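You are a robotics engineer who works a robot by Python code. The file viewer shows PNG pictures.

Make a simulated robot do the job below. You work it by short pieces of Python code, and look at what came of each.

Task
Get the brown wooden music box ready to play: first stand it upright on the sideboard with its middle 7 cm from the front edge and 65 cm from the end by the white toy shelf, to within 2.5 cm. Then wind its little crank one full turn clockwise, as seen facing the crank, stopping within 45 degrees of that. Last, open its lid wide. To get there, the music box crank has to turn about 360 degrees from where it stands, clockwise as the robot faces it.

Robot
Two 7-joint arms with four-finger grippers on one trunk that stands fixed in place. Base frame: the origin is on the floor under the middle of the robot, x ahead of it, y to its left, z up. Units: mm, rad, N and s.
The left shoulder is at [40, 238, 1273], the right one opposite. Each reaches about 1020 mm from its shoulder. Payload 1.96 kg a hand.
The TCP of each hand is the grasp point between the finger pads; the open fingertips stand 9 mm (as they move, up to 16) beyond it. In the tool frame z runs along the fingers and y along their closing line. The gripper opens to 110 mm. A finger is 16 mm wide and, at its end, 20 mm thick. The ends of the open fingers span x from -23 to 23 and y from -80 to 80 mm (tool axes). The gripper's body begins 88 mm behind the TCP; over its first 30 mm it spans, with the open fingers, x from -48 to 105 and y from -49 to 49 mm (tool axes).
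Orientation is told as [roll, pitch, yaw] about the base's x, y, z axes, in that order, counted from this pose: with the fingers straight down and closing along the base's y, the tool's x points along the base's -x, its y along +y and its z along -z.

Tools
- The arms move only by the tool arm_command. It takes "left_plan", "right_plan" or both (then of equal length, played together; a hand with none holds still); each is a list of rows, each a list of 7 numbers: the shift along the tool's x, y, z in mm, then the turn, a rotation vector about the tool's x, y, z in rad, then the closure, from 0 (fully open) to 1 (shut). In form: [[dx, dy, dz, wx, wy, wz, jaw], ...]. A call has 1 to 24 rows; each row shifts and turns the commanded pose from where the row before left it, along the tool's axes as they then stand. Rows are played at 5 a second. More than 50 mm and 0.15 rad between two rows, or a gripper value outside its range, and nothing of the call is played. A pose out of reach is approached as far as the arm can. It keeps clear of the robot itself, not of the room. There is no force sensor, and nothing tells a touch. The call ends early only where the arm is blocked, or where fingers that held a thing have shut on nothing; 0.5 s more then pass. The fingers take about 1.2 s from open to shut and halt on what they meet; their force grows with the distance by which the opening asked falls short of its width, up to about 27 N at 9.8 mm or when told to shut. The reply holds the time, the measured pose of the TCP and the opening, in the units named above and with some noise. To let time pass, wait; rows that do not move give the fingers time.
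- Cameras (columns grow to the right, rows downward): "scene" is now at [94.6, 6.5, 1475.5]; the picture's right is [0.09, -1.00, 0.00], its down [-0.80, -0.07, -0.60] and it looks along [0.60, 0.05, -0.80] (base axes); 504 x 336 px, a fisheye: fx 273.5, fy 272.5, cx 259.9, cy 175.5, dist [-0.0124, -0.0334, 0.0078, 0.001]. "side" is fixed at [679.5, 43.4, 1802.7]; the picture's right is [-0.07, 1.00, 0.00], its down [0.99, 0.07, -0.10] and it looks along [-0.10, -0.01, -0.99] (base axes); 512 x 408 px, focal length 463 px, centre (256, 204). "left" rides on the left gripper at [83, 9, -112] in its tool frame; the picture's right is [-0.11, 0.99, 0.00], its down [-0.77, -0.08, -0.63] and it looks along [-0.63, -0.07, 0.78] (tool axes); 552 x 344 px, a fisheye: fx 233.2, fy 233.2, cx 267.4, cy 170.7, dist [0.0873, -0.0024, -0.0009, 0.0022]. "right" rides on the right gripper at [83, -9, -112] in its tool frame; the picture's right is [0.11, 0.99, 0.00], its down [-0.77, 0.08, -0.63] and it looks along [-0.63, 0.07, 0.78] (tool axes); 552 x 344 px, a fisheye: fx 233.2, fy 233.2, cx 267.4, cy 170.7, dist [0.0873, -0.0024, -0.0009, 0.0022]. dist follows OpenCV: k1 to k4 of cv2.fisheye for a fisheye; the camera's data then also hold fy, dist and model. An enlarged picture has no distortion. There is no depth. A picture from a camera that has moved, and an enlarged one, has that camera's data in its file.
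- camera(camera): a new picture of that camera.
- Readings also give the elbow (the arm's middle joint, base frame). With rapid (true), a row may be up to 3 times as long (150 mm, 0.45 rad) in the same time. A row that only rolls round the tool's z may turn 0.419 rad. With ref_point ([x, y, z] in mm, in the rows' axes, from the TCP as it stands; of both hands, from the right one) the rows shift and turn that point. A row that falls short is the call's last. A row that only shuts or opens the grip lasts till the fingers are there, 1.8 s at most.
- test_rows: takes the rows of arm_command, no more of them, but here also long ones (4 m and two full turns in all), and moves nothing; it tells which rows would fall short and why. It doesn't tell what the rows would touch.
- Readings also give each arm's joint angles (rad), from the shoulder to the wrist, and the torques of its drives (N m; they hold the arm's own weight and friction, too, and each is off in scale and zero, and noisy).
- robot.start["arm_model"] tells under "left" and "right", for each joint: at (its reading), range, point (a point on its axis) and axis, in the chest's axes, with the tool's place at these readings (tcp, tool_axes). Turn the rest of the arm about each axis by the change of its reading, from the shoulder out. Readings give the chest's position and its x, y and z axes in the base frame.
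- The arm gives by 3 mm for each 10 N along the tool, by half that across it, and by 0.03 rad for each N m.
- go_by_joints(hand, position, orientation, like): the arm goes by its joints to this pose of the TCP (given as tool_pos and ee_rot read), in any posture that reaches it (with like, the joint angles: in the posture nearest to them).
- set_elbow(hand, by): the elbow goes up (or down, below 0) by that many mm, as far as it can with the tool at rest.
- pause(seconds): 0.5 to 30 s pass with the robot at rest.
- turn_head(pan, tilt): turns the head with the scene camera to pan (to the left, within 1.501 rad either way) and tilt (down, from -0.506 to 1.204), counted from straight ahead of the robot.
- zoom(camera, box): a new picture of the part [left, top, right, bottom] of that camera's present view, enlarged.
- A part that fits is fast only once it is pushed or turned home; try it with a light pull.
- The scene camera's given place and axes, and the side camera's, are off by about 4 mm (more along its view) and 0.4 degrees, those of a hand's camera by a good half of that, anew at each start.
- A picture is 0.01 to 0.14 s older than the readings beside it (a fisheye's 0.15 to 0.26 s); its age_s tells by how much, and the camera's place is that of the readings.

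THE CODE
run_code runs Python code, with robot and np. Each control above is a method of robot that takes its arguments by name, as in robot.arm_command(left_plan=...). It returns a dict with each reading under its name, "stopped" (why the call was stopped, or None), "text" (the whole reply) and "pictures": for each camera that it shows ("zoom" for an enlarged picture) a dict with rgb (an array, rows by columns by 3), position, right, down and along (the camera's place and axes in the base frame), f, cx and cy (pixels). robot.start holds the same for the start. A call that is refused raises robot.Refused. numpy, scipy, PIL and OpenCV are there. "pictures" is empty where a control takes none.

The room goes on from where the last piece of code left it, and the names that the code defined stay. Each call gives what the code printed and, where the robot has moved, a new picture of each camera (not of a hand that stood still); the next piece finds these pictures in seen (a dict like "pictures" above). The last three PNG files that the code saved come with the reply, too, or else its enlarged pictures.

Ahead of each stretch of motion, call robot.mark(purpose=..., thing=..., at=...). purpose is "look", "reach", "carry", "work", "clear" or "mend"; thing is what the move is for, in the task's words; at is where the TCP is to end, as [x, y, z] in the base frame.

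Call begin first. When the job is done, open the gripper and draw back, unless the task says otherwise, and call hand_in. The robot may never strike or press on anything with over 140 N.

Request:
begin()

```text
The code runs in /workdir/runs/start0.
time_s: 0.0
left_tool_pos: [422.1, 145.0, 1197.9]
left_ee_rot: [-0.001, -0.002, 0.023]
left_width: 109.9
left_joint angles: [1.738, 0.648, -1.304, 2.208, -2.033, 2.229, -2.299]
left_joint torques: [27.08, -1.03, 8.21, -2.39, 0.23, 0.02, -0.03]
left_elbow: [406.5, 479.2, 1343.3]
right_tool_pos: [430.3, -123.6, 1153.7]
right_ee_rot: [-0.001, -0.001, 0.023]
right_width: 109.9
right_joint angles: [1.63, 0.595, -1.311, 2.215, -2.138, 2.217, -2.304]
right_joint torques: [25.73, 0.52, 9.96, -1.94, 0.33, -0.23, -0.16]
right_elbow: [423.3, -462.7, 1305.2]
chest position: [0.5, -0.6, 1273.5]
chest axes: [[1.0, 0.0, 0.0], [0.0, 1.0, 0.0], [0.0, 0.0, 1.0]]
head pan, tilt: [0.087, 0.925]
at 0 s; pictures: scene, right, left, side
```

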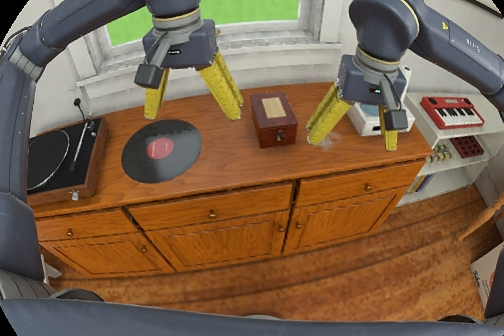

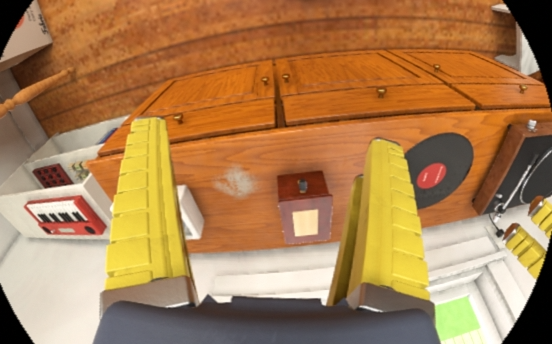

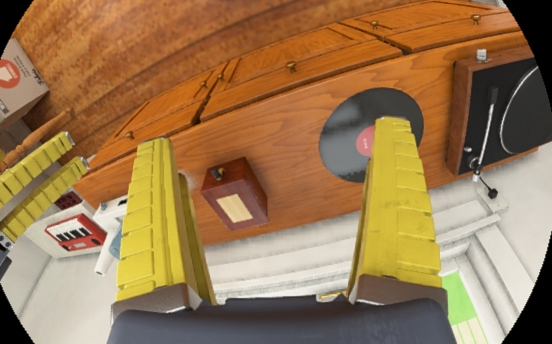

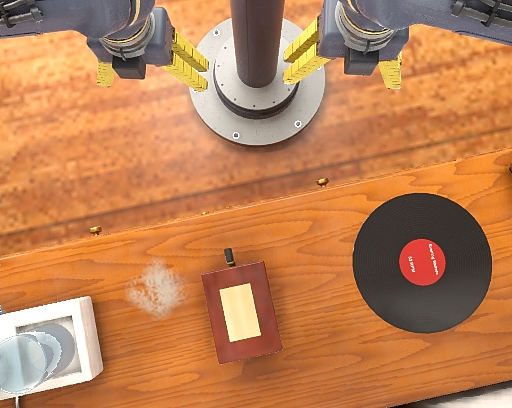

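```python
print(robot.start.keys())
for k,p in robot.start['pictures'].items():
    print(k,{a:b for a,b in p.items() if a!='rgb'})
print(robot.start['arm_model'])
from PIL import Image
z1=robot.zoom(camera='side',box=[180,230,310,380])
z2=robot.zoom(camera='scene',box=[235,80,315,160])
z3=robot.zoom(camera='right',box=[260,160,350,250])
for z in (z1,z2,z3):
    print(z['text']); p=z['pictures']['zoom']; print({a:b for a,b in p.items() if a!='rgb'},p['rgb'].shape)
```

```text
dict_keys(['stopped', 'text', 'time_s', 'left_tool_pos', 'left_ee_rot', 'left_width', 'left_joint angles', 'left_joint torques', 'left_elbow', 'right_tool_pos', 'right_ee_rot', 'right_width', 'right_joint angles', 'right_joint torques', 'right_elbow', 'chest position', 'chest axes', 'head pan, tilt', 'pictures', 'arm_model'])
scene {'position': array([  94.6,    6.5, 1475.5]), 'right': array([ 0.0867, -0.9962,  0.    ]), 'down': array([-0.7955, -0.0692, -0.602 ]), 'along': array([ 0.5998,  0.0522, -0.7985]), 'f': 273.5, 'cx': 259.9, 'cy': 175.5, 'fy': 272.5, 'dist': array([-0.0124, -0.0334,  0.0078,  0.001 ]), 'model': 'fisheye', 'age_s': 0.189}
right {'position': array([ 346. , -134.9, 1264.3]), 'right': array([-1.305e-01,  9.915e-01, -9.000e-04]), 'down': array([0.7701, 0.102 , 0.6297]), 'along': array([ 0.6244,  0.0815, -0.7769]), 'f': 233.2, 'cx': 267.4, 'cy': 170.7, 'fy': 233.2, 'dist': array([ 0.0873, -0.0024, -0.0009,  0.0022]), 'model': 'fisheye', 'age_s': 0.159}
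left {'position': array([ 339.2,  153.4, 1310.6]), 'right': array([ 8.250e-02,  9.966e-01, -2.000e-04]), 'down': array([ 0.7743, -0.064 ,  0.6296]), 'along': array([ 0.6275, -0.052 , -0.7769]), 'f': 233.2, 'cx': 267.4, 'cy': 170.7, 'fy': 233.2, 'dist': array([ 0.0873, -0.0024, -0.0009,  0.0022]), 'model': 'fisheye', 'age_s': 0.198}
side {'position': array([ 679.5,   43.4, 1802.7]), 'right': array([-0.0722,  0.9974,  0.    ]), 'down': array([ 0.9919,  0.0718, -0.1046]), 'along': array([-0.1043, -0.0076, -0.9945]), 'f': 463.3, 'cx': 256.0, 'cy': 204.0, 'age_s': 0.03}
{'left': {'at': [1.73817, 0.64682, -1.30324, 2.20732, -2.03278, 2.22879, -2.29825], 'range': [[-1.15192, 2.96706], [-0.40143, 2.56563], [-2.56563, 2.56563], [0.03491, 2.51327], [-2.86234, 2.86234], [-2.86234, 2.86234], [-3.00197, 3.00197]], 'point': [[40.0, 161.1, 0.0], [40.0, 238.3, 0.0], [144.5, 318.3, 17.7], [405.7, 479.5, 70.7], [432.4, 373.0, 104.1], [422.5, 144.8, 152.8], [422.5, 144.8, 97.8]], 'axis': [[0.0, -1.0, 0.0], [-0.1666, 0.0, 0.986], [-0.7869, -0.6026, -0.133], [0.3177, -0.2109, -0.9244], [0.0423, 0.9771, -0.2084], [0.6328, 0.5911, 0.5001], [0.0, 0.0001, 1.0]], 'slides': [False, False, False, False, False, False, False], 'tcp': [422.5, 144.8, -75.0], 'tool_axes': [[-0.9997, -0.0239, 0.0], [-0.0239, 0.9997, -0.0001], [0.0, -0.0001, -1.0]]}, 'right': {'at': [1.63049, 0.59568, -1.31109, 2.21535, -2.13803, 2.21622, -2.30314], 'range': [[-1.15192, 2.96706], [-0.40143, 2.56563], [-2.56563, 2.56563], [0.03491, 2.51327], [-2.86234, 2.86234], [-2.86234, 2.86234], [-3.00197, 3.00197]], 'point': [[40.0, -161.1, 0.0], [40.0, -238.3, 0.0], [149.7, -312.8, 6.6], [423.1, -460.1, 31.4], [447.0, -351.7, 60.6], [429.2, -123.6, 107.5], [429.2, -123.6, 52.5]], 'axis': [[0.0, -1.0, 0.0], [0.0597, 0.0, -0.9982], [0.8263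, -0.561, 0.0494], [-0.2015, -0.2126, 0.9561], [-0.0761, 0.9766, 0.2011], [-0.6574, 0.5638, -0.4999], [-0.0002, 0.0002, -1.0]], 'slides': [False, False, False, False, False, False, False], 'tcp': [429.2, -123.5, -120.3], 'tool_axes': [[-0.9997, -0.0234, 0.0002], [-0.0234, 0.9997, 0.0003], [-0.0002, 0.0002, -1.0]]}}
2.72 times; it has an f, cx and cy of its own
{'position': array([ 679.5,   43.4, 1802.7]), 'right': array([-0.0722,  0.9974,  0.    ]), 'down': array([ 0.9919,  0.0718, -0.1046]), 'along': array([-0.1043, -0.0076, -0.9945]), 'f': 1260.3, 'cx': 285.9, 'cy': -70.7, 'age_s': 0.03} (408, 512, 3)
5.85 times; it has an f, cx and cy of its own
{'position': array([  94.6,    6.5, 1475.5]), 'right': array([ 0.0867, -0.9962,  0.    ]), 'down': array([-0.7955, -0.0692, -0.602 ]), 'along': array([ 0.5998,  0.0522, -0.7985]), 'f': 1601.1, 'cx': 156.9, 'cy': 595.2, 'age_s': 0.189} (504, 504, 3)
5.78 times; it has an f, cx and cy of its own
{'position': array([ 346. , -134.9, 1264.3]), 'right': array([-1.305e-01,  9.915e-01, -9.000e-04]), 'down': array([0.7701, 0.102 , 0.6297]), 'along': array([ 0.6244,  0.0815, -0.7769]), 'f': 1347.4, 'cx': 44.1, 'cy': 64.2, 'age_s': 0.159} (552, 552, 3)
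at 0 s; pictures: 002_zoom.png, 003_zoom.png, 004_zoom.png
```

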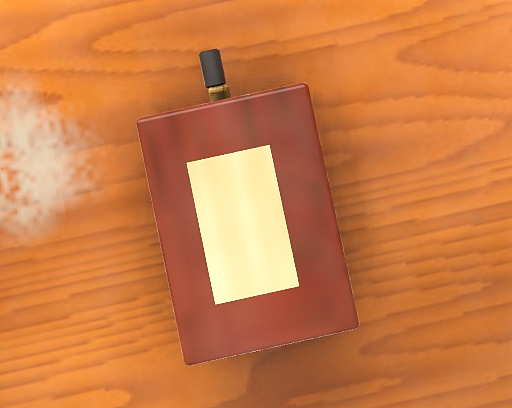

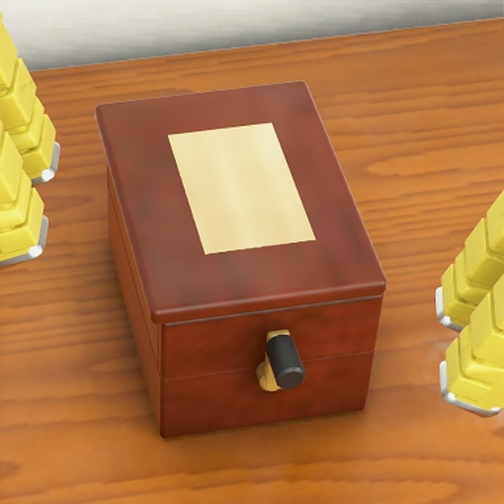

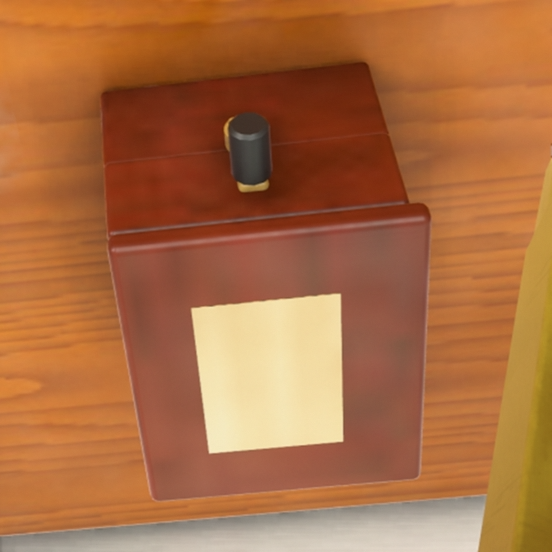

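```python
import cv2
from PIL import Image, ImageDraw
def ray(p,u,v):
    if p.get('model')=='fisheye':
        K=np.array([[p['f'],0,p['cx']],[0,p.get('fy',p['f']),p['cy']],[0,0,1.]])
        xd=(u-p['cx'])/p['f']; yd=(v-p['cy'])/p.get('fy',p['f'])
        rd=np.hypot(xd,yd); k=p['dist']; th=rd
        for i in range(50):
            fv=th*(1+k[0]*th**2+k[1]*th**4+k[2]*th**6+k[3]*th**8)-rd
            df=1+3*k[0]*th**2+5*k[1]*th**4+7*k[2]*th**6+9*k[3]*th**8
            th-=fv/df
        s=np.sin(th)/max(rd,1e-9)
        d=p['right']*xd*s+p['down']*yd*s+p['along']*np.cos(th)
    else:
        d=p['right']*(u-p['cx'])/p['f']+p['down']*(v-p['cy'])/p['f']+p['along']
    return np.array(p['position'],float), d/np.linalg.norm(d)
def proj(p,X):
    X=np.asarray(X,float)-p['position']
    x,y,z=X@p['right'],X@p['down'],X@p['along']
    if p.get('model')=='fisheye':
        r=np.hypot(x,y); th=np.arctan2(r,z); k=p['dist']
        td=th*(1+k[0]*th**2+k[1]*th**4+k[2]*th**6+k[3]*th**8)
        return np.array([p['cx']+p['f']*td*x/r, p['cy']+p.get('fy',p['f'])*td*y/r]).T
    return np.array([p['cx']+p['f']*x/z,p['cy']+p['f']*y/z]).T
def tri(obs):
    A=np.zeros((3,3));b=np.zeros(3)
    rs=[ray(*o) for o in obs]
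    for o,d in rs:
        M=np.eye(3)-np.outer(d,d);A+=M;b+=M@o
    X=np.linalg.solve(A,b)
    return X.round(1),[round(float(np.linalg.norm(np.cross(X-o,d))),1) for o,d in rs]
def onz(p,u,v,z):
    o,d=ray(p,u,v); return (o+d*(z-o[2])/d[2]).round(1)
def Z(cam,box): return robot.zoom(camera=cam,box=box)['pictures']['zoom']
P0=robot.start['pictures']
zs,zc,zr=[z['pictures']['zoom'] for z in (z1,z2,z3)]
zl=Z('left',[190,148,280,238])
ze=Z('scene',[380,110,480,210])
zre=Z('right',[50,110,150,210])
```

```text
at 0 s; pictures: 005_zoom.png, 006_zoom.png, 007_zoom.png
```

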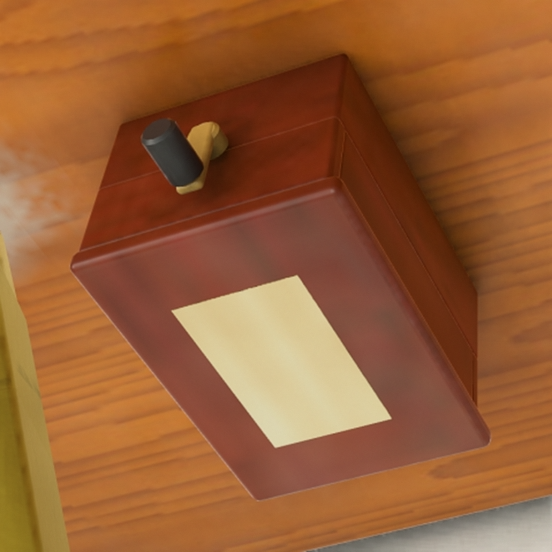

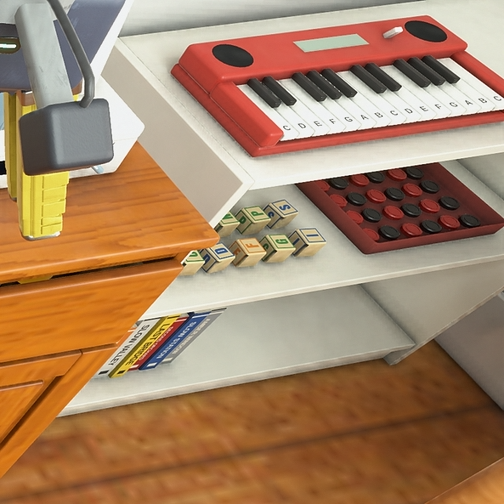

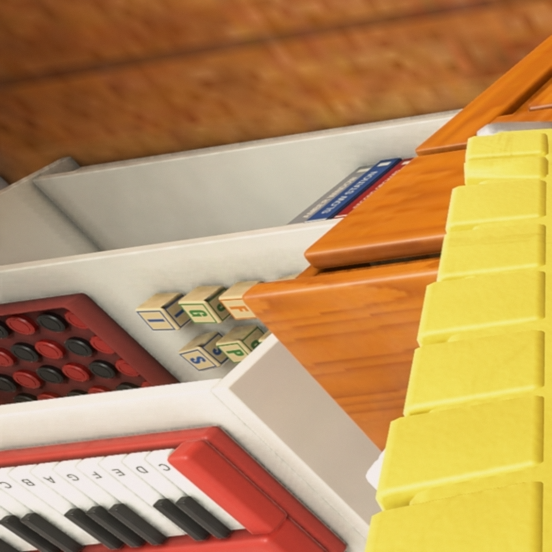

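```python
L={'nr':[(zs,187,163),(zc,315.5,239.5),(zr,192,308),(zl,171.5,311)],
'nl':[(zs,269.5,145),(zc,205,254),(zr,341,294),(zl,297.5,276)],
'fl':[(zs,299,286),(zc,168,134.5),(zr,343,441),(zl,391,418.5)],
'fr':[(zs,216,304),(zc,273,123),(zr,209,453),(zl,276,447)],
'lid_nr':[(zs,137,121),(zc,386,283),(zr,109,247),(zl,72,268)],
'lid_nl':[(zs,307,83),(zc,152,313),(zr,430,217),(zl,336,187)],
'lid_fl':[(zs,359,327),(zc,96,105),(zr,420,477),(zl,489,443)],
'lid_fr':[(zs,186,365),(zc,304,81),(zr,152,500),(zl,258,500)],
'bot_nl':[(zc,162,438),(zr,367,62),(zl,346,54)],
'bot_nr':[(zc,366,409),(zr,102,93),(zl,121,124)],
'knob_end':[(zs,209,51),(zc,291,377),(zr,249,124),(zl,157,131)],
'corner':[(ze,219,234),(zre,244,296)]}
for k,o in L.items(): print(k,tri(o))
zf1=Z('side',[0,200,150,300]);zf2=Z('side',[362,120,512,220]); zle=Z('left',[40,140,120,220])
```

```text
nr (array([757.3, -18.6, 904. ]), [3.2, 8.0, 3.4, 7.0])
nl (array([740.5,  38.9, 904.4]), [3.5, 7.9, 3.4, 7.2])
fl (array([835.8,  66.4, 905.1]), [3.6, 9.3, 4.0, 7.8])
fr (array([852.7,   9. , 904.4]), [3.4, 9.2, 3.7, 8.2])
lid_nr (array([731.3, -56.6, 899.9]), [3.5, 7.9, 4.0, 7.0])
lid_nl (array([695.2,  62.2, 902.4]), [3.4, 8.0, 3.6, 7.1])
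lid_fl (array([860.6, 110.1, 903.3]), [3.5, 9.9, 4.0, 8.2])
lid_fr (array([896.1,  -8.2, 902.1]), [3.9, 9.5, 4.3, 8.6])
bot_nl (array([706.7,  59.3, 795.8]), [8.6, 3.7, 5.8])
bot_nr (array([741.4, -56.1, 793.7]), [8.8, 3.0, 6.3])
knob_end (array([677.6, -10.5, 880.2]), [3.2, 8.2, 3.8, 6.9])
corner (array([ 716. , -566. ,  857.7]), [4.9, 4.9])
at 0 s; pictures: 008_zoom.png, 009_zoom.png, 010_zoom.png
```

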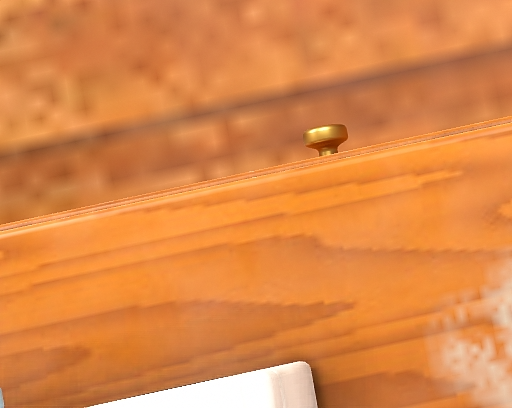

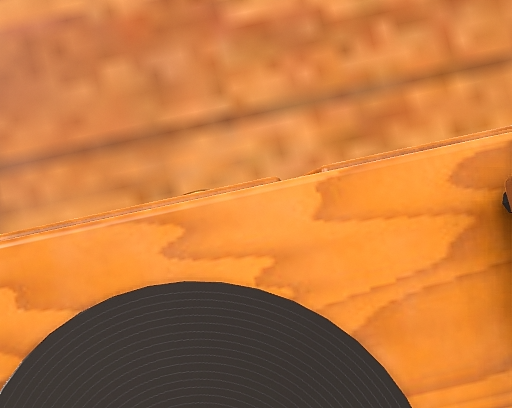

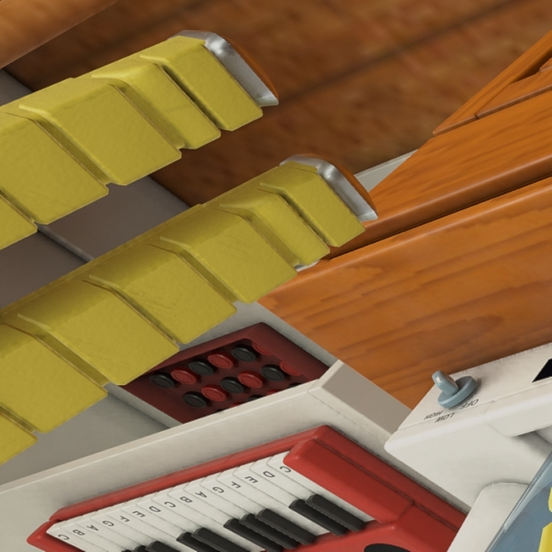

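```python
def sheet(ps,name,cols=2):
    w=max(p['rgb'].shape[1] for p in ps);h=max(p['rgb'].shape[0] for p in ps)
    rows=(len(ps)+cols-1)//cols
    im=Image.new('RGB',(600*cols,600*rows))
    for i,p in enumerate(ps): im.paste(Image.fromarray(np.asarray(p['rgb']).astype(np.uint8)),(600*(i%cols),600*(i//cols)))
    im.save(name)
rec=[Z('side',[385,228,460,296]),Z('scene',[120,108,200,188]),Z('right',[390,135,470,215]),Z('left',[320,100,400,180])]
sheet(rec,'rec.png')
kn=[Z('side',[285,150,360,218]),Z('scene',[172,175,252,255]),Z('right',[340,55,420,135]),Z('left',[250,30,330,110])]
sheet(kn,'kn.png')
fg=[Z('side',[85,20,215,110]),Z('scene',[300,70,410,160]),Z('side',[275,20,410,110]),Z('scene',[135,40,250,130])]
sheet(fg,'fg.png')
```

```text
at 0 s; pictures: rec.png, kn.png, fg.png
```

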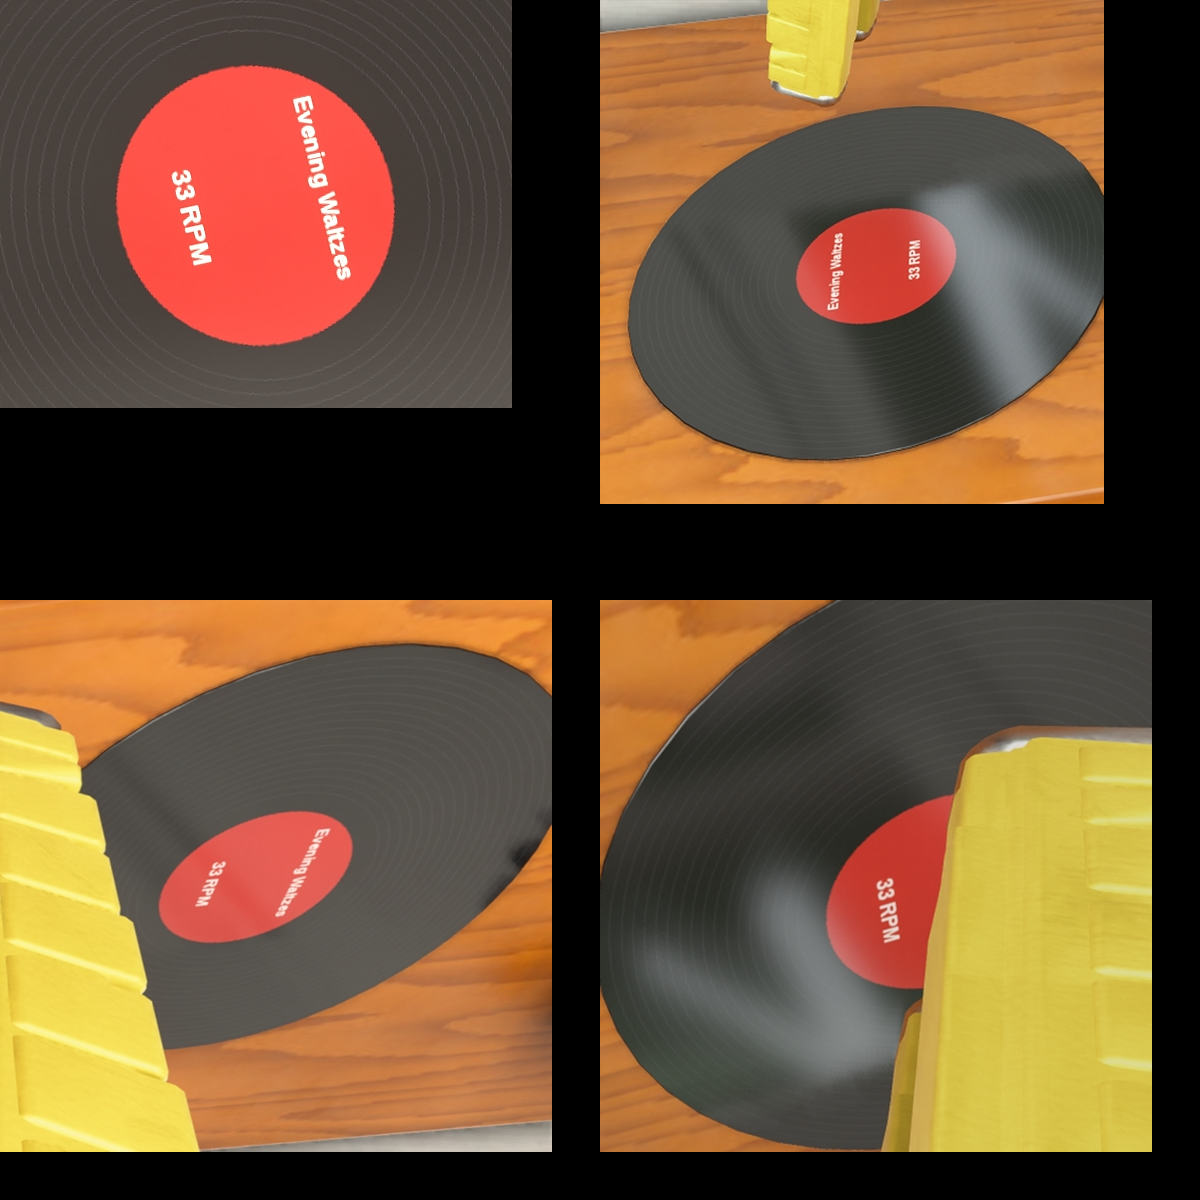

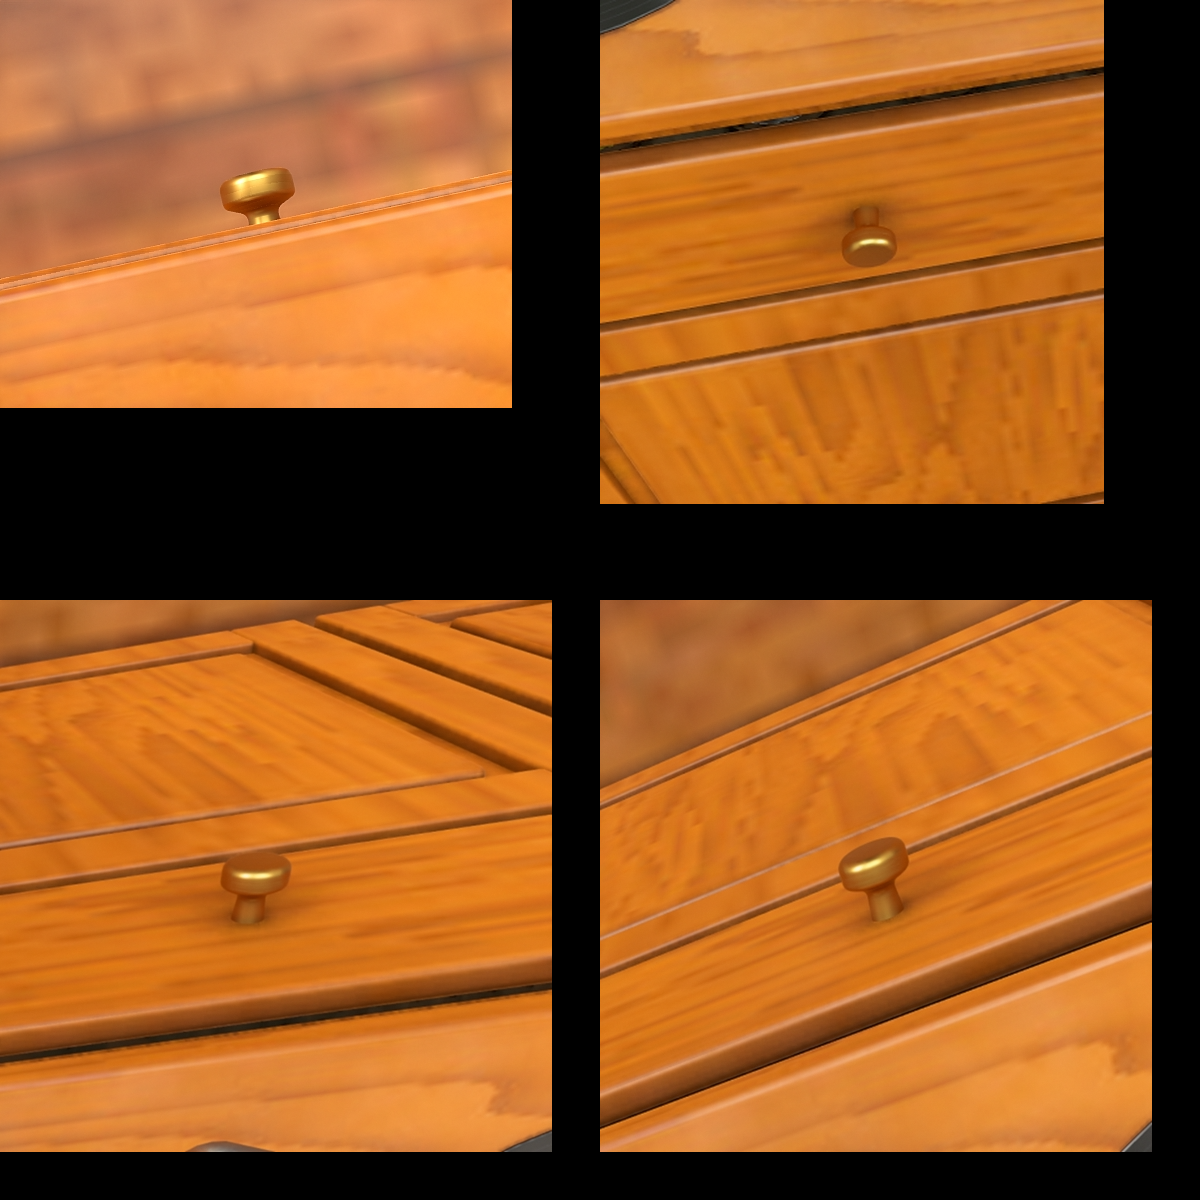

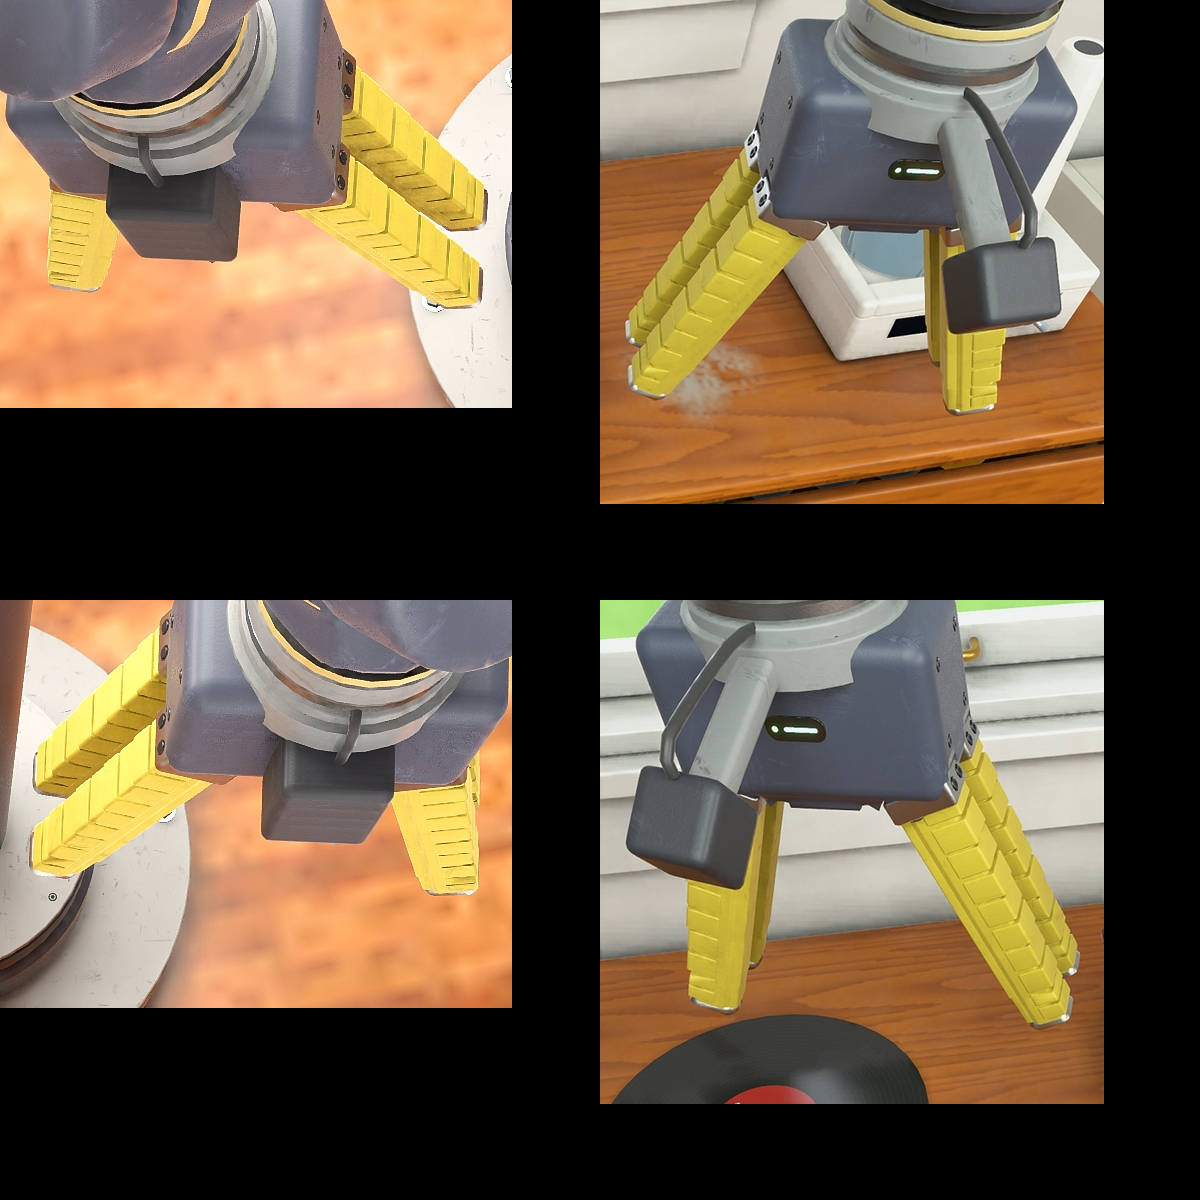

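```python
from scipy.optimize import least_squares
from scipy.spatial.transform import Rotation as Rot
def camname(p):
    for k,q in P0.items():
        if np.allclose(q['position'],p['position'],atol=3): return k
L['corner']=[(ze,219,234),(zre,244,296),(zle,259,301)]
L['r33']=[(rec[0],181,171),(rec[1],314,279),(rec[2],220,263),(rec[3],284,279)]
L['rM']=[(rec[0],202.5,265),(rec[1],315,240.5),(rec[2],202,306),(rec[3],293,342)]
L['rE']=[(rec[0],302,96.5),(rec[1],232,310),(rec[2],325,229)]
L['rs']=[(rec[0],344,280),(rec[1],239,233),(rec[2],280,316)]
L['kn']=[(kn[0],256,174),(kn[1],270,256),(kn[2],257,262),(kn[3],272,251)]
names=['scene','side','left','right']
def corr(p,c):
    q=dict(p);R=Rot.from_rotvec(c[3:]).as_matrix()
    q['position']=p['position']+c[:3]
    for a in('right','down','along'): q[a]=R@p[a]
    return q
def BA(L,sp=1.0):
    keys=list(L);X0=np.array([tri(L[k])[0] for k in keys])
    def res(x):
        C=x[:24].reshape(4,6);X=x[24:].reshape(-1,3);r=[]
        for i,n in enumerate(names):
            s=1 if i<2 else .6
            r+=list(C[i,:3]/(4*s*sp))+list(C[i,3:]/(0.007*s*sp))
        for k,Xk in zip(keys,X):
            w=0.8 if k in('nr','nl','fl','fr') else (4 if k.startswith('lid') else 2)
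            for p,u,v in L[k]:
                r+=list((proj(corr(p,C[names.index(camname(p))]),Xk)-[u,v])/w)
        return np.array(r)
    s=least_squares(res,np.r_[np.zeros(24),X0.ravel()],x_scale=np.r_[np.tile([1,1,1,.002,.002,.002],4),np.ones(X0.size)])
    C=s.x[:24].reshape(4,6);X=s.x[24:].reshape(-1,3)
    print('cost',s.cost)
    for n,c in zip(names,C): print(n,c[:3].round(1),np.degrees(c[3:]).round(2))
    for k,Xk in zip(keys,X): print(k,Xk.round(1),[np.linalg.norm(proj(corr(p,C[names.index(camname(p))]),Xk)-[u,v]).round(1) for p,u,v in L[k]])
    return dict(zip(names,C)),dict(zip(keys,X))
np.set_printoptions(suppress=True,legacy='1.25')
C,X=BA(L)
```

```text
cost 13.147100787927716
scene [ 0.4  2.1 -2.4] [-0.2   0.67  0.21]
side [-2.2 -0.6  4.1] [ 0.29 -0.21 -0.02]
left [-0.3 -1.3 -0.4] [-0.18 -0.1  -0.24]
right [ 0.9  0.8 -0.2] [0.14 0.13 0.18]
nr [756.6 -17.5 899.9] [0.3, 0.4, 0.1, 0.4]
nl [740.   40.2 900.1] [0.2, 0.8, 0.3, 0.3]
fl [836.1  67.9 899.9] [0.2, 0.6, 0.3, 0.4]
fr [853.   10.3 899.5] [0.6, 1.0, 0.4, 0.6]
lid_nr [730.8 -55.6 895.7] [0.9, 0.4, 1.4, 1.7]
lid_nl [694.7  63.5 897.9] [0.2, 1.3, 1.1, 1.2]
lid_fl [861.2 111.8 897.8] [0.8, 1.0, 0.7, 1.4]
lid_fr [896.9  -7.1 896.8] [0.7, 1.0, 1.3, 0.6]
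bot_nl [699.5  58.9 798.2] [0.2, 0.2, 0.4]
bot_nr [732.1 -55.  798.3] [0.8, 1.0, 1.2]
knob_end [676.7  -9.5 876. ] [0.2, 1.4, 1.0, 0.2]
corner [ 768.7 -620.4  795. ] [2.4, 2.7, 1.3]
r33 [665.2 380.8 799.3] [0.6, 0.6, 0.9, 0.7]
rM [698.  390.2 799.6] [1.0, 0.3, 0.8, 0.8]
rE [635.2 423.7 799.4] [0.3, 0.9, 0.3]
rs [699.6 441.2 799.5] [1.1, 1.0, 1.3]
kn [490.  198.7 678.1] [1.6, 1.2, 1.7, 1.4]
at 0 s; pictures: none, as the robot has not moved
```

```python
def cc(p): return corr(p,C[camname(p)])
ZT=797.5
pts=[onz(cc(kn[0]),0,292,ZT-3),onz(cc(kn[0]),511,183,ZT-3),onz(cc(zf1),0,232,ZT-3),onz(cc(zf1),511,123,ZT-3),onz(cc(zf2),0,240,ZT-3),onz(cc(zf2),511,131,ZT-3),
 onz(cc(kn[1]),0,118,ZT-1),onz(cc(kn[1]),503,42,ZT-1),onz(cc(kn[3]),0,541,ZT-1),onz(cc(kn[3]),551,341,ZT-1),onz(cc(ze),0,273,ZT-1),onz(cc(ze),215,234,ZT-1)]
pts=np.array(pts);print(pts)
k=np.polyfit(pts[:6,1],pts[:6,0],1);ang=np.arctan(-k[0]);print(np.degrees(ang))
n=np.array([np.cos(ang),np.sin(ang),0]);e=np.array([-np.sin(ang),np.cos(ang),0]);up=np.array([0,0,1.])
print('edge n',(pts@n).round(1))
ends=np.array([onz(cc(ze),217,232,ZT),onz(cc(ze),139,143,ZT),onz(cc(zre),245,299,ZT),onz(cc(zre),382,449,ZT),onz(cc(zle),260,302,ZT),onz(cc(zle),410,408,ZT)])
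print('end e',(ends@e).round(1),(ends@n).round(1))
for k_,v in X.items(): print(k_,round(v@n,1),round(v@e,1),round(v[2],1))
cr=[Z('side',[195,228,270,296]),Z('scene',[255,108,305,158]),Z('right',[278,162,328,212]),Z('left',[195,150,245,200])]
sheet(cr,'cr.png')
ap=[Z('side',[0,280,150,408]),Z('scene',[330,50,430,150]),Z('right',[120,170,230,280]),Z('left',[70,180,180,290])]
sheet(ap,'ap.png')
```

```text
[[ 559.3   91.7  794.5]
 [ 505.4  276.8  794.5]
 [ 732.5 -503.9  794.5]
 [ 640.3 -187.6  794.5]
 [ 505.9  270.2  794.5]
 [ 409.9  599.8  794.5]
 [ 494.9  319.   796.5]
 [ 564.    73.9  796.5]
 [ 560.7   78.7  796.5]
 [ 501.1  292.1  796.5]
 [ 687.5 -354.9  796.5]
 [ 770.5 -614.9  796.5]]
16.288053102674642
edge n [562.6 562.7 561.8 562.  561.4 561.7 564.5 562.1 560.3 562.9 560.4 567.1]
end e [-809.4 -807.6 -807.7 -807.6 -808.4 -809.4] [568.7 725.  562.6 724.2 564.9 700.9]
nr 721.4 -229.1 899.9
nl 721.6 -169.0 900.1
fl 821.6 -169.3 899.9
fr 821.6 -229.4 899.5
lid_nr 685.9 -258.4 895.7
lid_nl 684.6 -133.9 897.9
lid_fl 858.0 -134.2 897.8
lid_fr 858.9 -258.4 896.8
bot_nl 687.9 -139.6 798.2
bot_nr 687.3 -258.1 798.3
knob_end 646.8 -198.9 876.0
corner 563.8 -811.1 795.0
r33 745.3 178.9 799.3
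rM 779.4 178.8 799.6
rE 728.6 228.6 799.4
rs 795.3 227.3 799.5
kn 526.1 53.3 678.1
at 0 s; pictures: cr.png, ap.png
```

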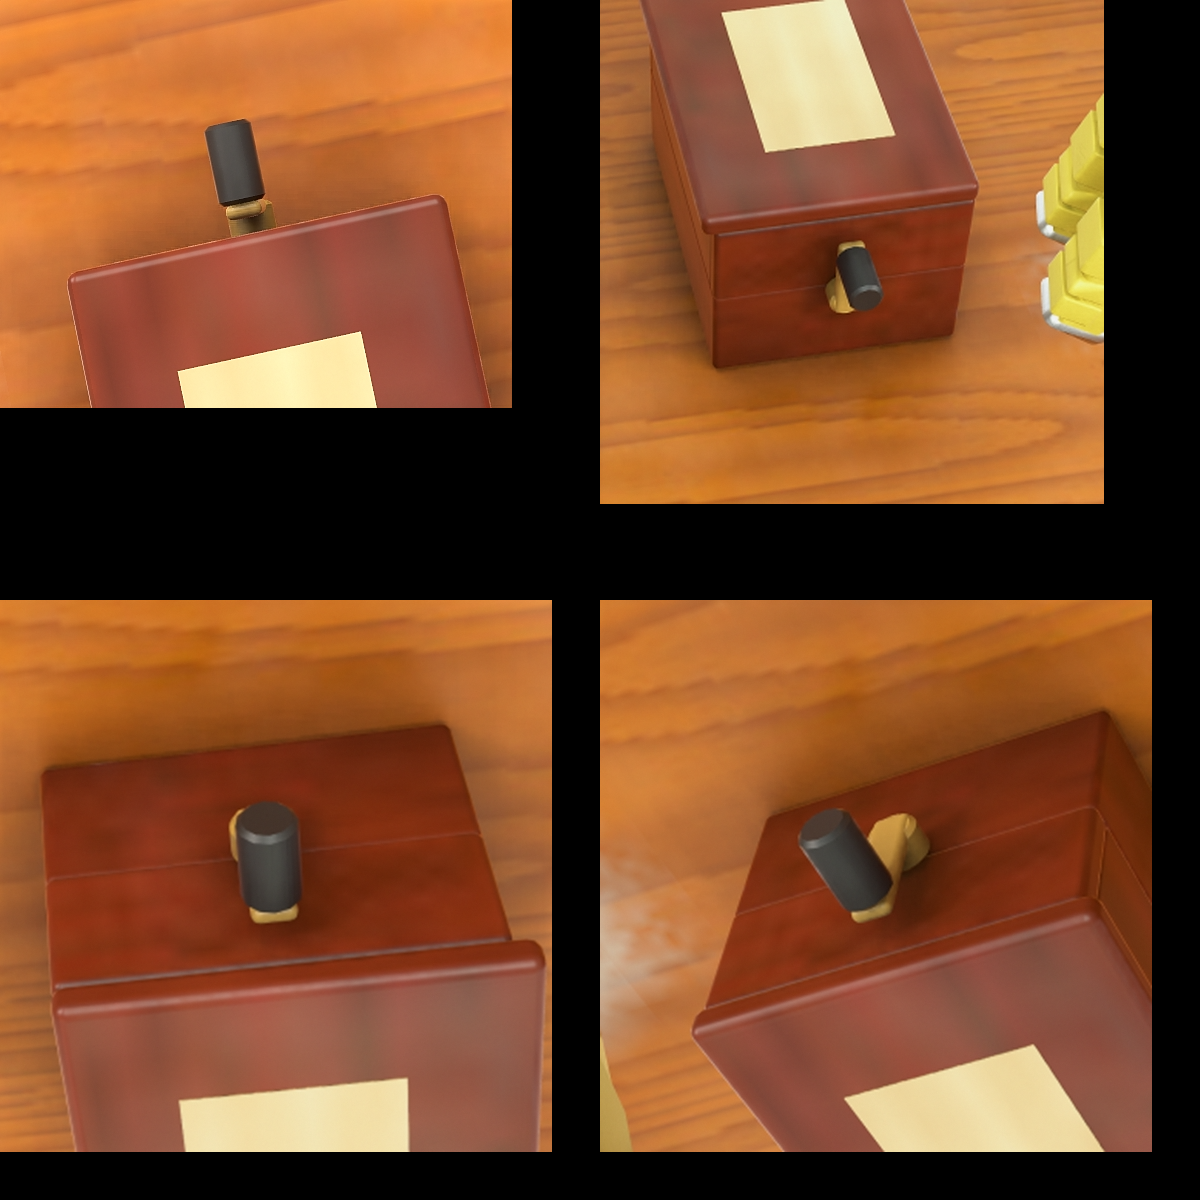

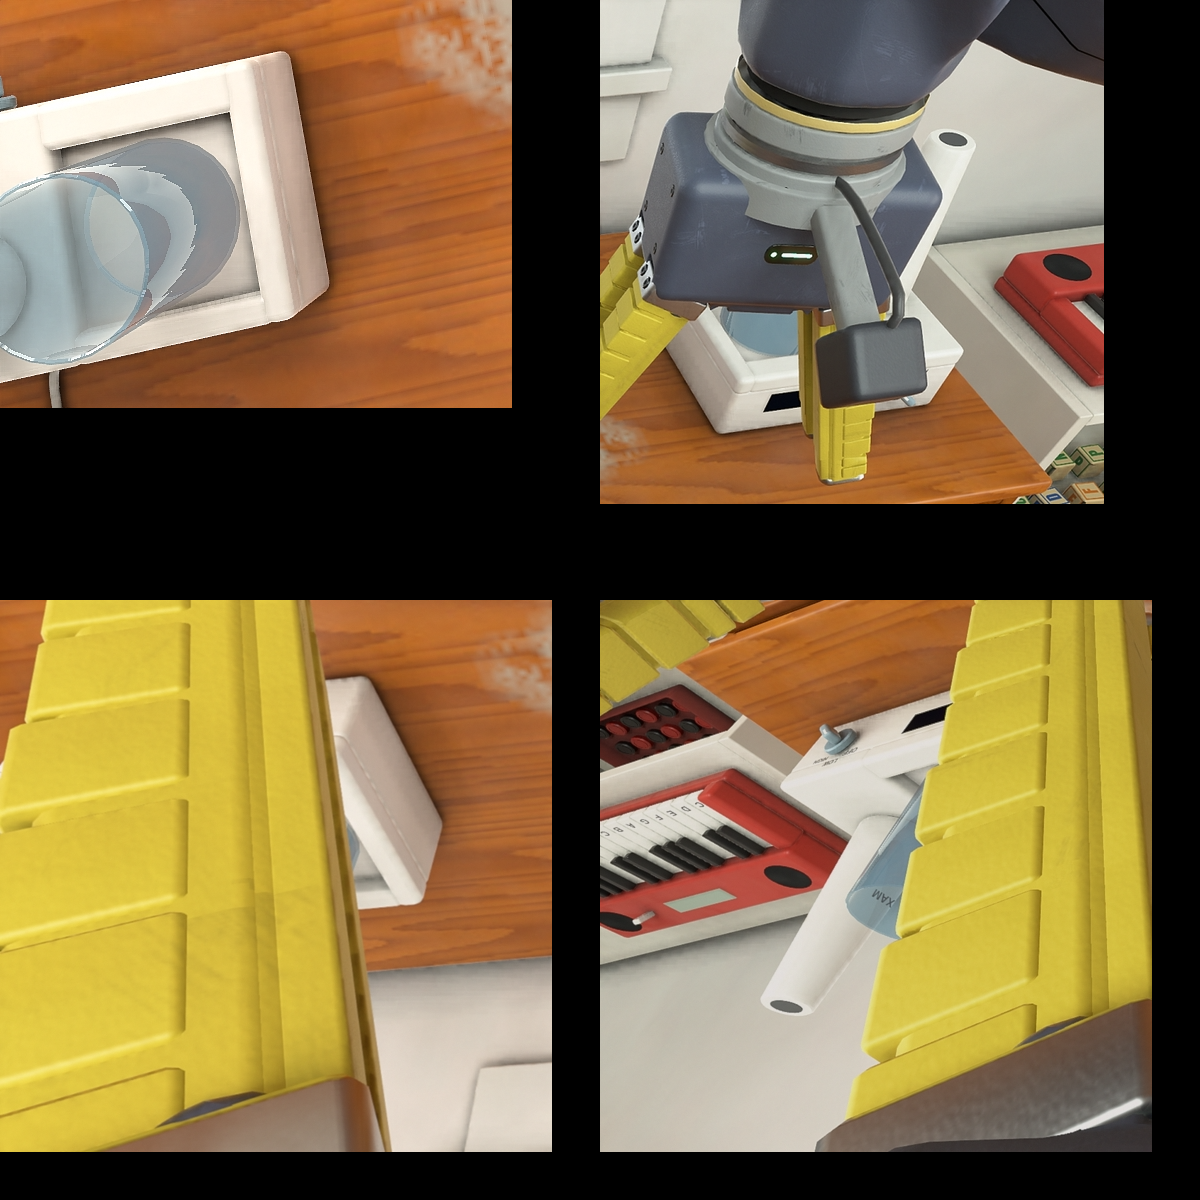

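```python
B=np.array([n,e,up]).T   # sideboard frame -> base
def W(a,b=None,c=None): return B@np.array(a if b is None else [a,b,c],float)
def S(x): return B.T@np.asarray(x,float)
def onplane(p,u,v,nrm,d0):
    o,d=ray(p,u,v); return o+d*(d0-o@nrm)/(d@nrm)
print('appliance',S(onz(cc(ap[0]),290,53,ZT)),S(onz(cc(ap[0]),329,288,ZT)))
print('tower top',S(tri([(cc(ap[1]),353,140),(cc(ap[3]),187,406)])[0]))
for z in (950,1000,1050): print('cup rim',S(onz(cc(ap[0]),150,265,z)),S(onz(cc(ap[3]),246,308,z)))
print('knob end',S(tri([(cc(cr[0]),226,122.5),(cc(cr[1]),266.5,297),(cc(cr[2]),267,219),(cc(cr[3]),224,226)])[0]))
print('knob w',S(onz(cc(cr[0]),205,131,876)),S(onz(cc(cr[0]),250,122,876)),S(onz(cc(cr[0]),221,205,876)),S(onz(cc(cr[0]),264,196,876)))
def boxmodel(cn,ce,yaw=0,hz=846,r=30,phi=0,hl=85.5,hw=60,lip=6,z0=ZT,zb=889.5,zt=899.5,kr=7.5,hr=8):
    Ry=Rot.from_euler('z',yaw).as_matrix()
    T=lambda a:[W(Ry@np.array(q,float)+[cn,ce,0]) for q in a]
    ls=[]
    for (a0,a1,b0,b1,c0,c1) in[(-hl,hl,-hw,hw,z0,zb),(-hl-1.5,hl+1.5,-hw,hw+lip,zb+.5,zt)]:
        for c in(c0,c1): ls.append(T([(a0,b0,c),(a1,b0,c),(a1,b1,c),(a0,b1,c),(a0,b0,c)]))
        for a in(a0,a1):
            for b in(b0,b1): ls.append(T([(a,b,c0),(a,b,c1)]))
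    t=np.linspace(0,2*np.pi,30)
    for a in(-hl,-hl-12): ls.append(T([(a,hr*np.cos(s),hz+hr*np.sin(s)) for s in t]))
    for a in(-hl-13,-hl-39): ls.append(T([(a,-r*np.sin(phi)+kr*np.cos(s),hz+r*np.cos(phi)+kr*np.sin(s)) for s in t]))
    return ls
def overlay(p,ls,col=(0,255,0)):
    im=np.ascontiguousarray(p['rgb']).astype(np.uint8).copy()
    for l in ls:
        q=np.array([proj(p,x) for x in l]); cv2.polylines(im,[(q*16).astype(np.int32)],False,col,1,cv2.LINE_AA,4)
    return {'rgb':im}
ls=boxmodel(771.5,-199.2,hz=842,r=34)
sheet([overlay(cc(p),ls) for p in cr],'ov.png')
```

```text
appliance [ 683.9280512  -510.30048088  797.5       ] [ 840.29118118 -512.12848079  797.5       ]
tower top [ 778.53274694 -698.17448532 1038.        ]
cup rim [ 779.74321377 -553.19505653  950.        ] [ 779.14491293 -706.06278379  950.        ]
cup rim [ 772.87866972 -529.62371726 1000.        ] [ 722.01196037 -601.02300213 1000.        ]
cup rim [ 766.01412567 -506.05237799 1050.        ] [ 665.00304084 -495.91528075 1050.        ]
knob end [ 646.58743762 -198.82629482  876.1       ]
knob w [ 647.54365607 -206.60676051  876.        ] [ 647.82705949 -191.37489646  876.        ] [ 672.69573281 -206.45498556  876.        ] [ 672.78280963 -191.89502616  876.        ]
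at 0 s; pictures: ov.png
```

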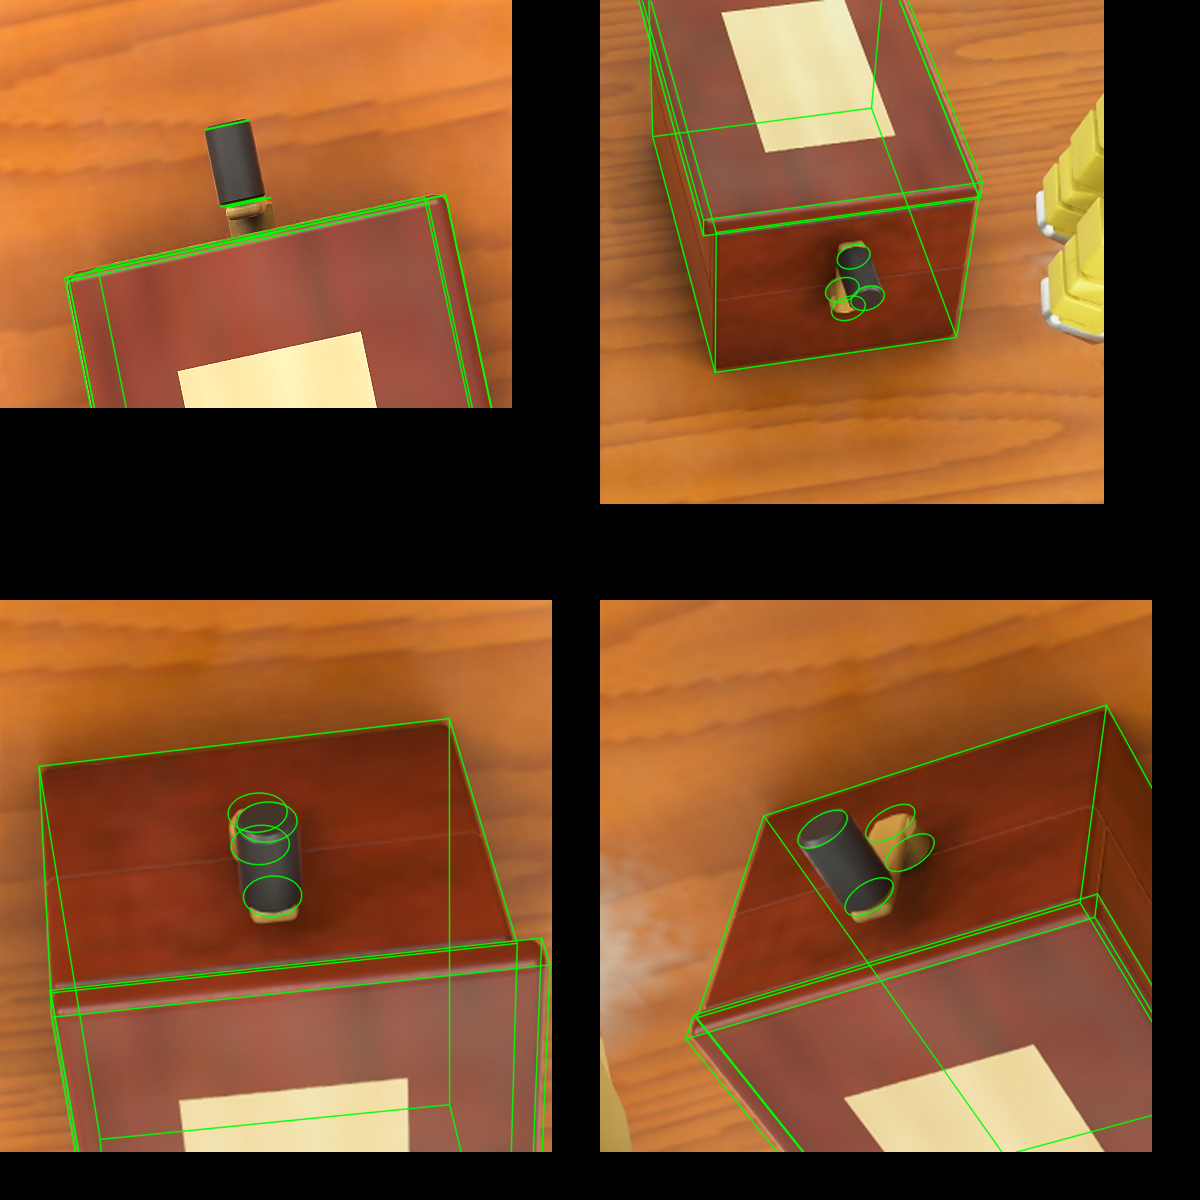

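```python
def crop(p,X,half,size=600):
    c=proj(p,X); s=size/(2*half)
    M=np.array([[s,0,-(c[0]-half)*s],[0,s,-(c[1]-half)*s]])
    q=dict(p);q['rgb']=cv2.warpAffine(np.asarray(p['rgb']).astype(np.uint8),M,(size,size),flags=cv2.INTER_CUBIC)
    q['f']=p['f']*s;q['cx']=(p['cx']-c[0]+half)*s;q['cy']=(p['cy']-c[1]+half)*s
    if 'fy' in p:q['fy']=p['fy']*s
    return q
def boxmodel(cn,ce,yaw=0,hz=844,r=32,phi=0,hl=84.8,hw=59.3,lip=7.5,z0=ZT,zb=889.5,zt=899.5,kr=7.5,hr=8):
    Ry=Rot.from_euler('z',yaw).as_matrix()
    T=lambda a:[W(Ry@np.array(q,float)+[cn,ce,0]) for q in a]
    ls=[]
    for (a0,a1,b0,b1,c0,c1) in[(-hl,hl,-hw,hw,z0,zb),(-hl-2,hl+2,-hw,hw+lip,zb+.5,zt)]:
        for c in(c0,c1): ls.append(T([(a0,b0,c),(a1,b0,c),(a1,b1,c),(a0,b1,c),(a0,b0,c)]))
        for a in(a0,a1):
            for b in(b0,b1): ls.append(T([(a,b,c0),(a,b,c1)]))
    t=np.linspace(0,2*np.pi,30)
    for a in(-hl,-hl-11): ls.append(T([(a,hr*np.cos(s),hz+hr*np.sin(s)) for s in t]))
    for a in(-hl-14,-hl-40): ls.append(T([(a,-r*np.sin(phi)+kr*np.cos(s),hz+r*np.cos(phi)+kr*np.sin(s)) for s in t]))
    return ls
ls=boxmodel(771.5,-199.2)
cs=[crop(cc(p),W(675,-199,855),h) for p,h in zip(cr,(80,55,85,85))]
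sheet(cs,'a.png');sheet([overlay(p,ls) for p in cs],'ov.png')
```

```text
at 0 s; pictures: a.png, ov.png
```

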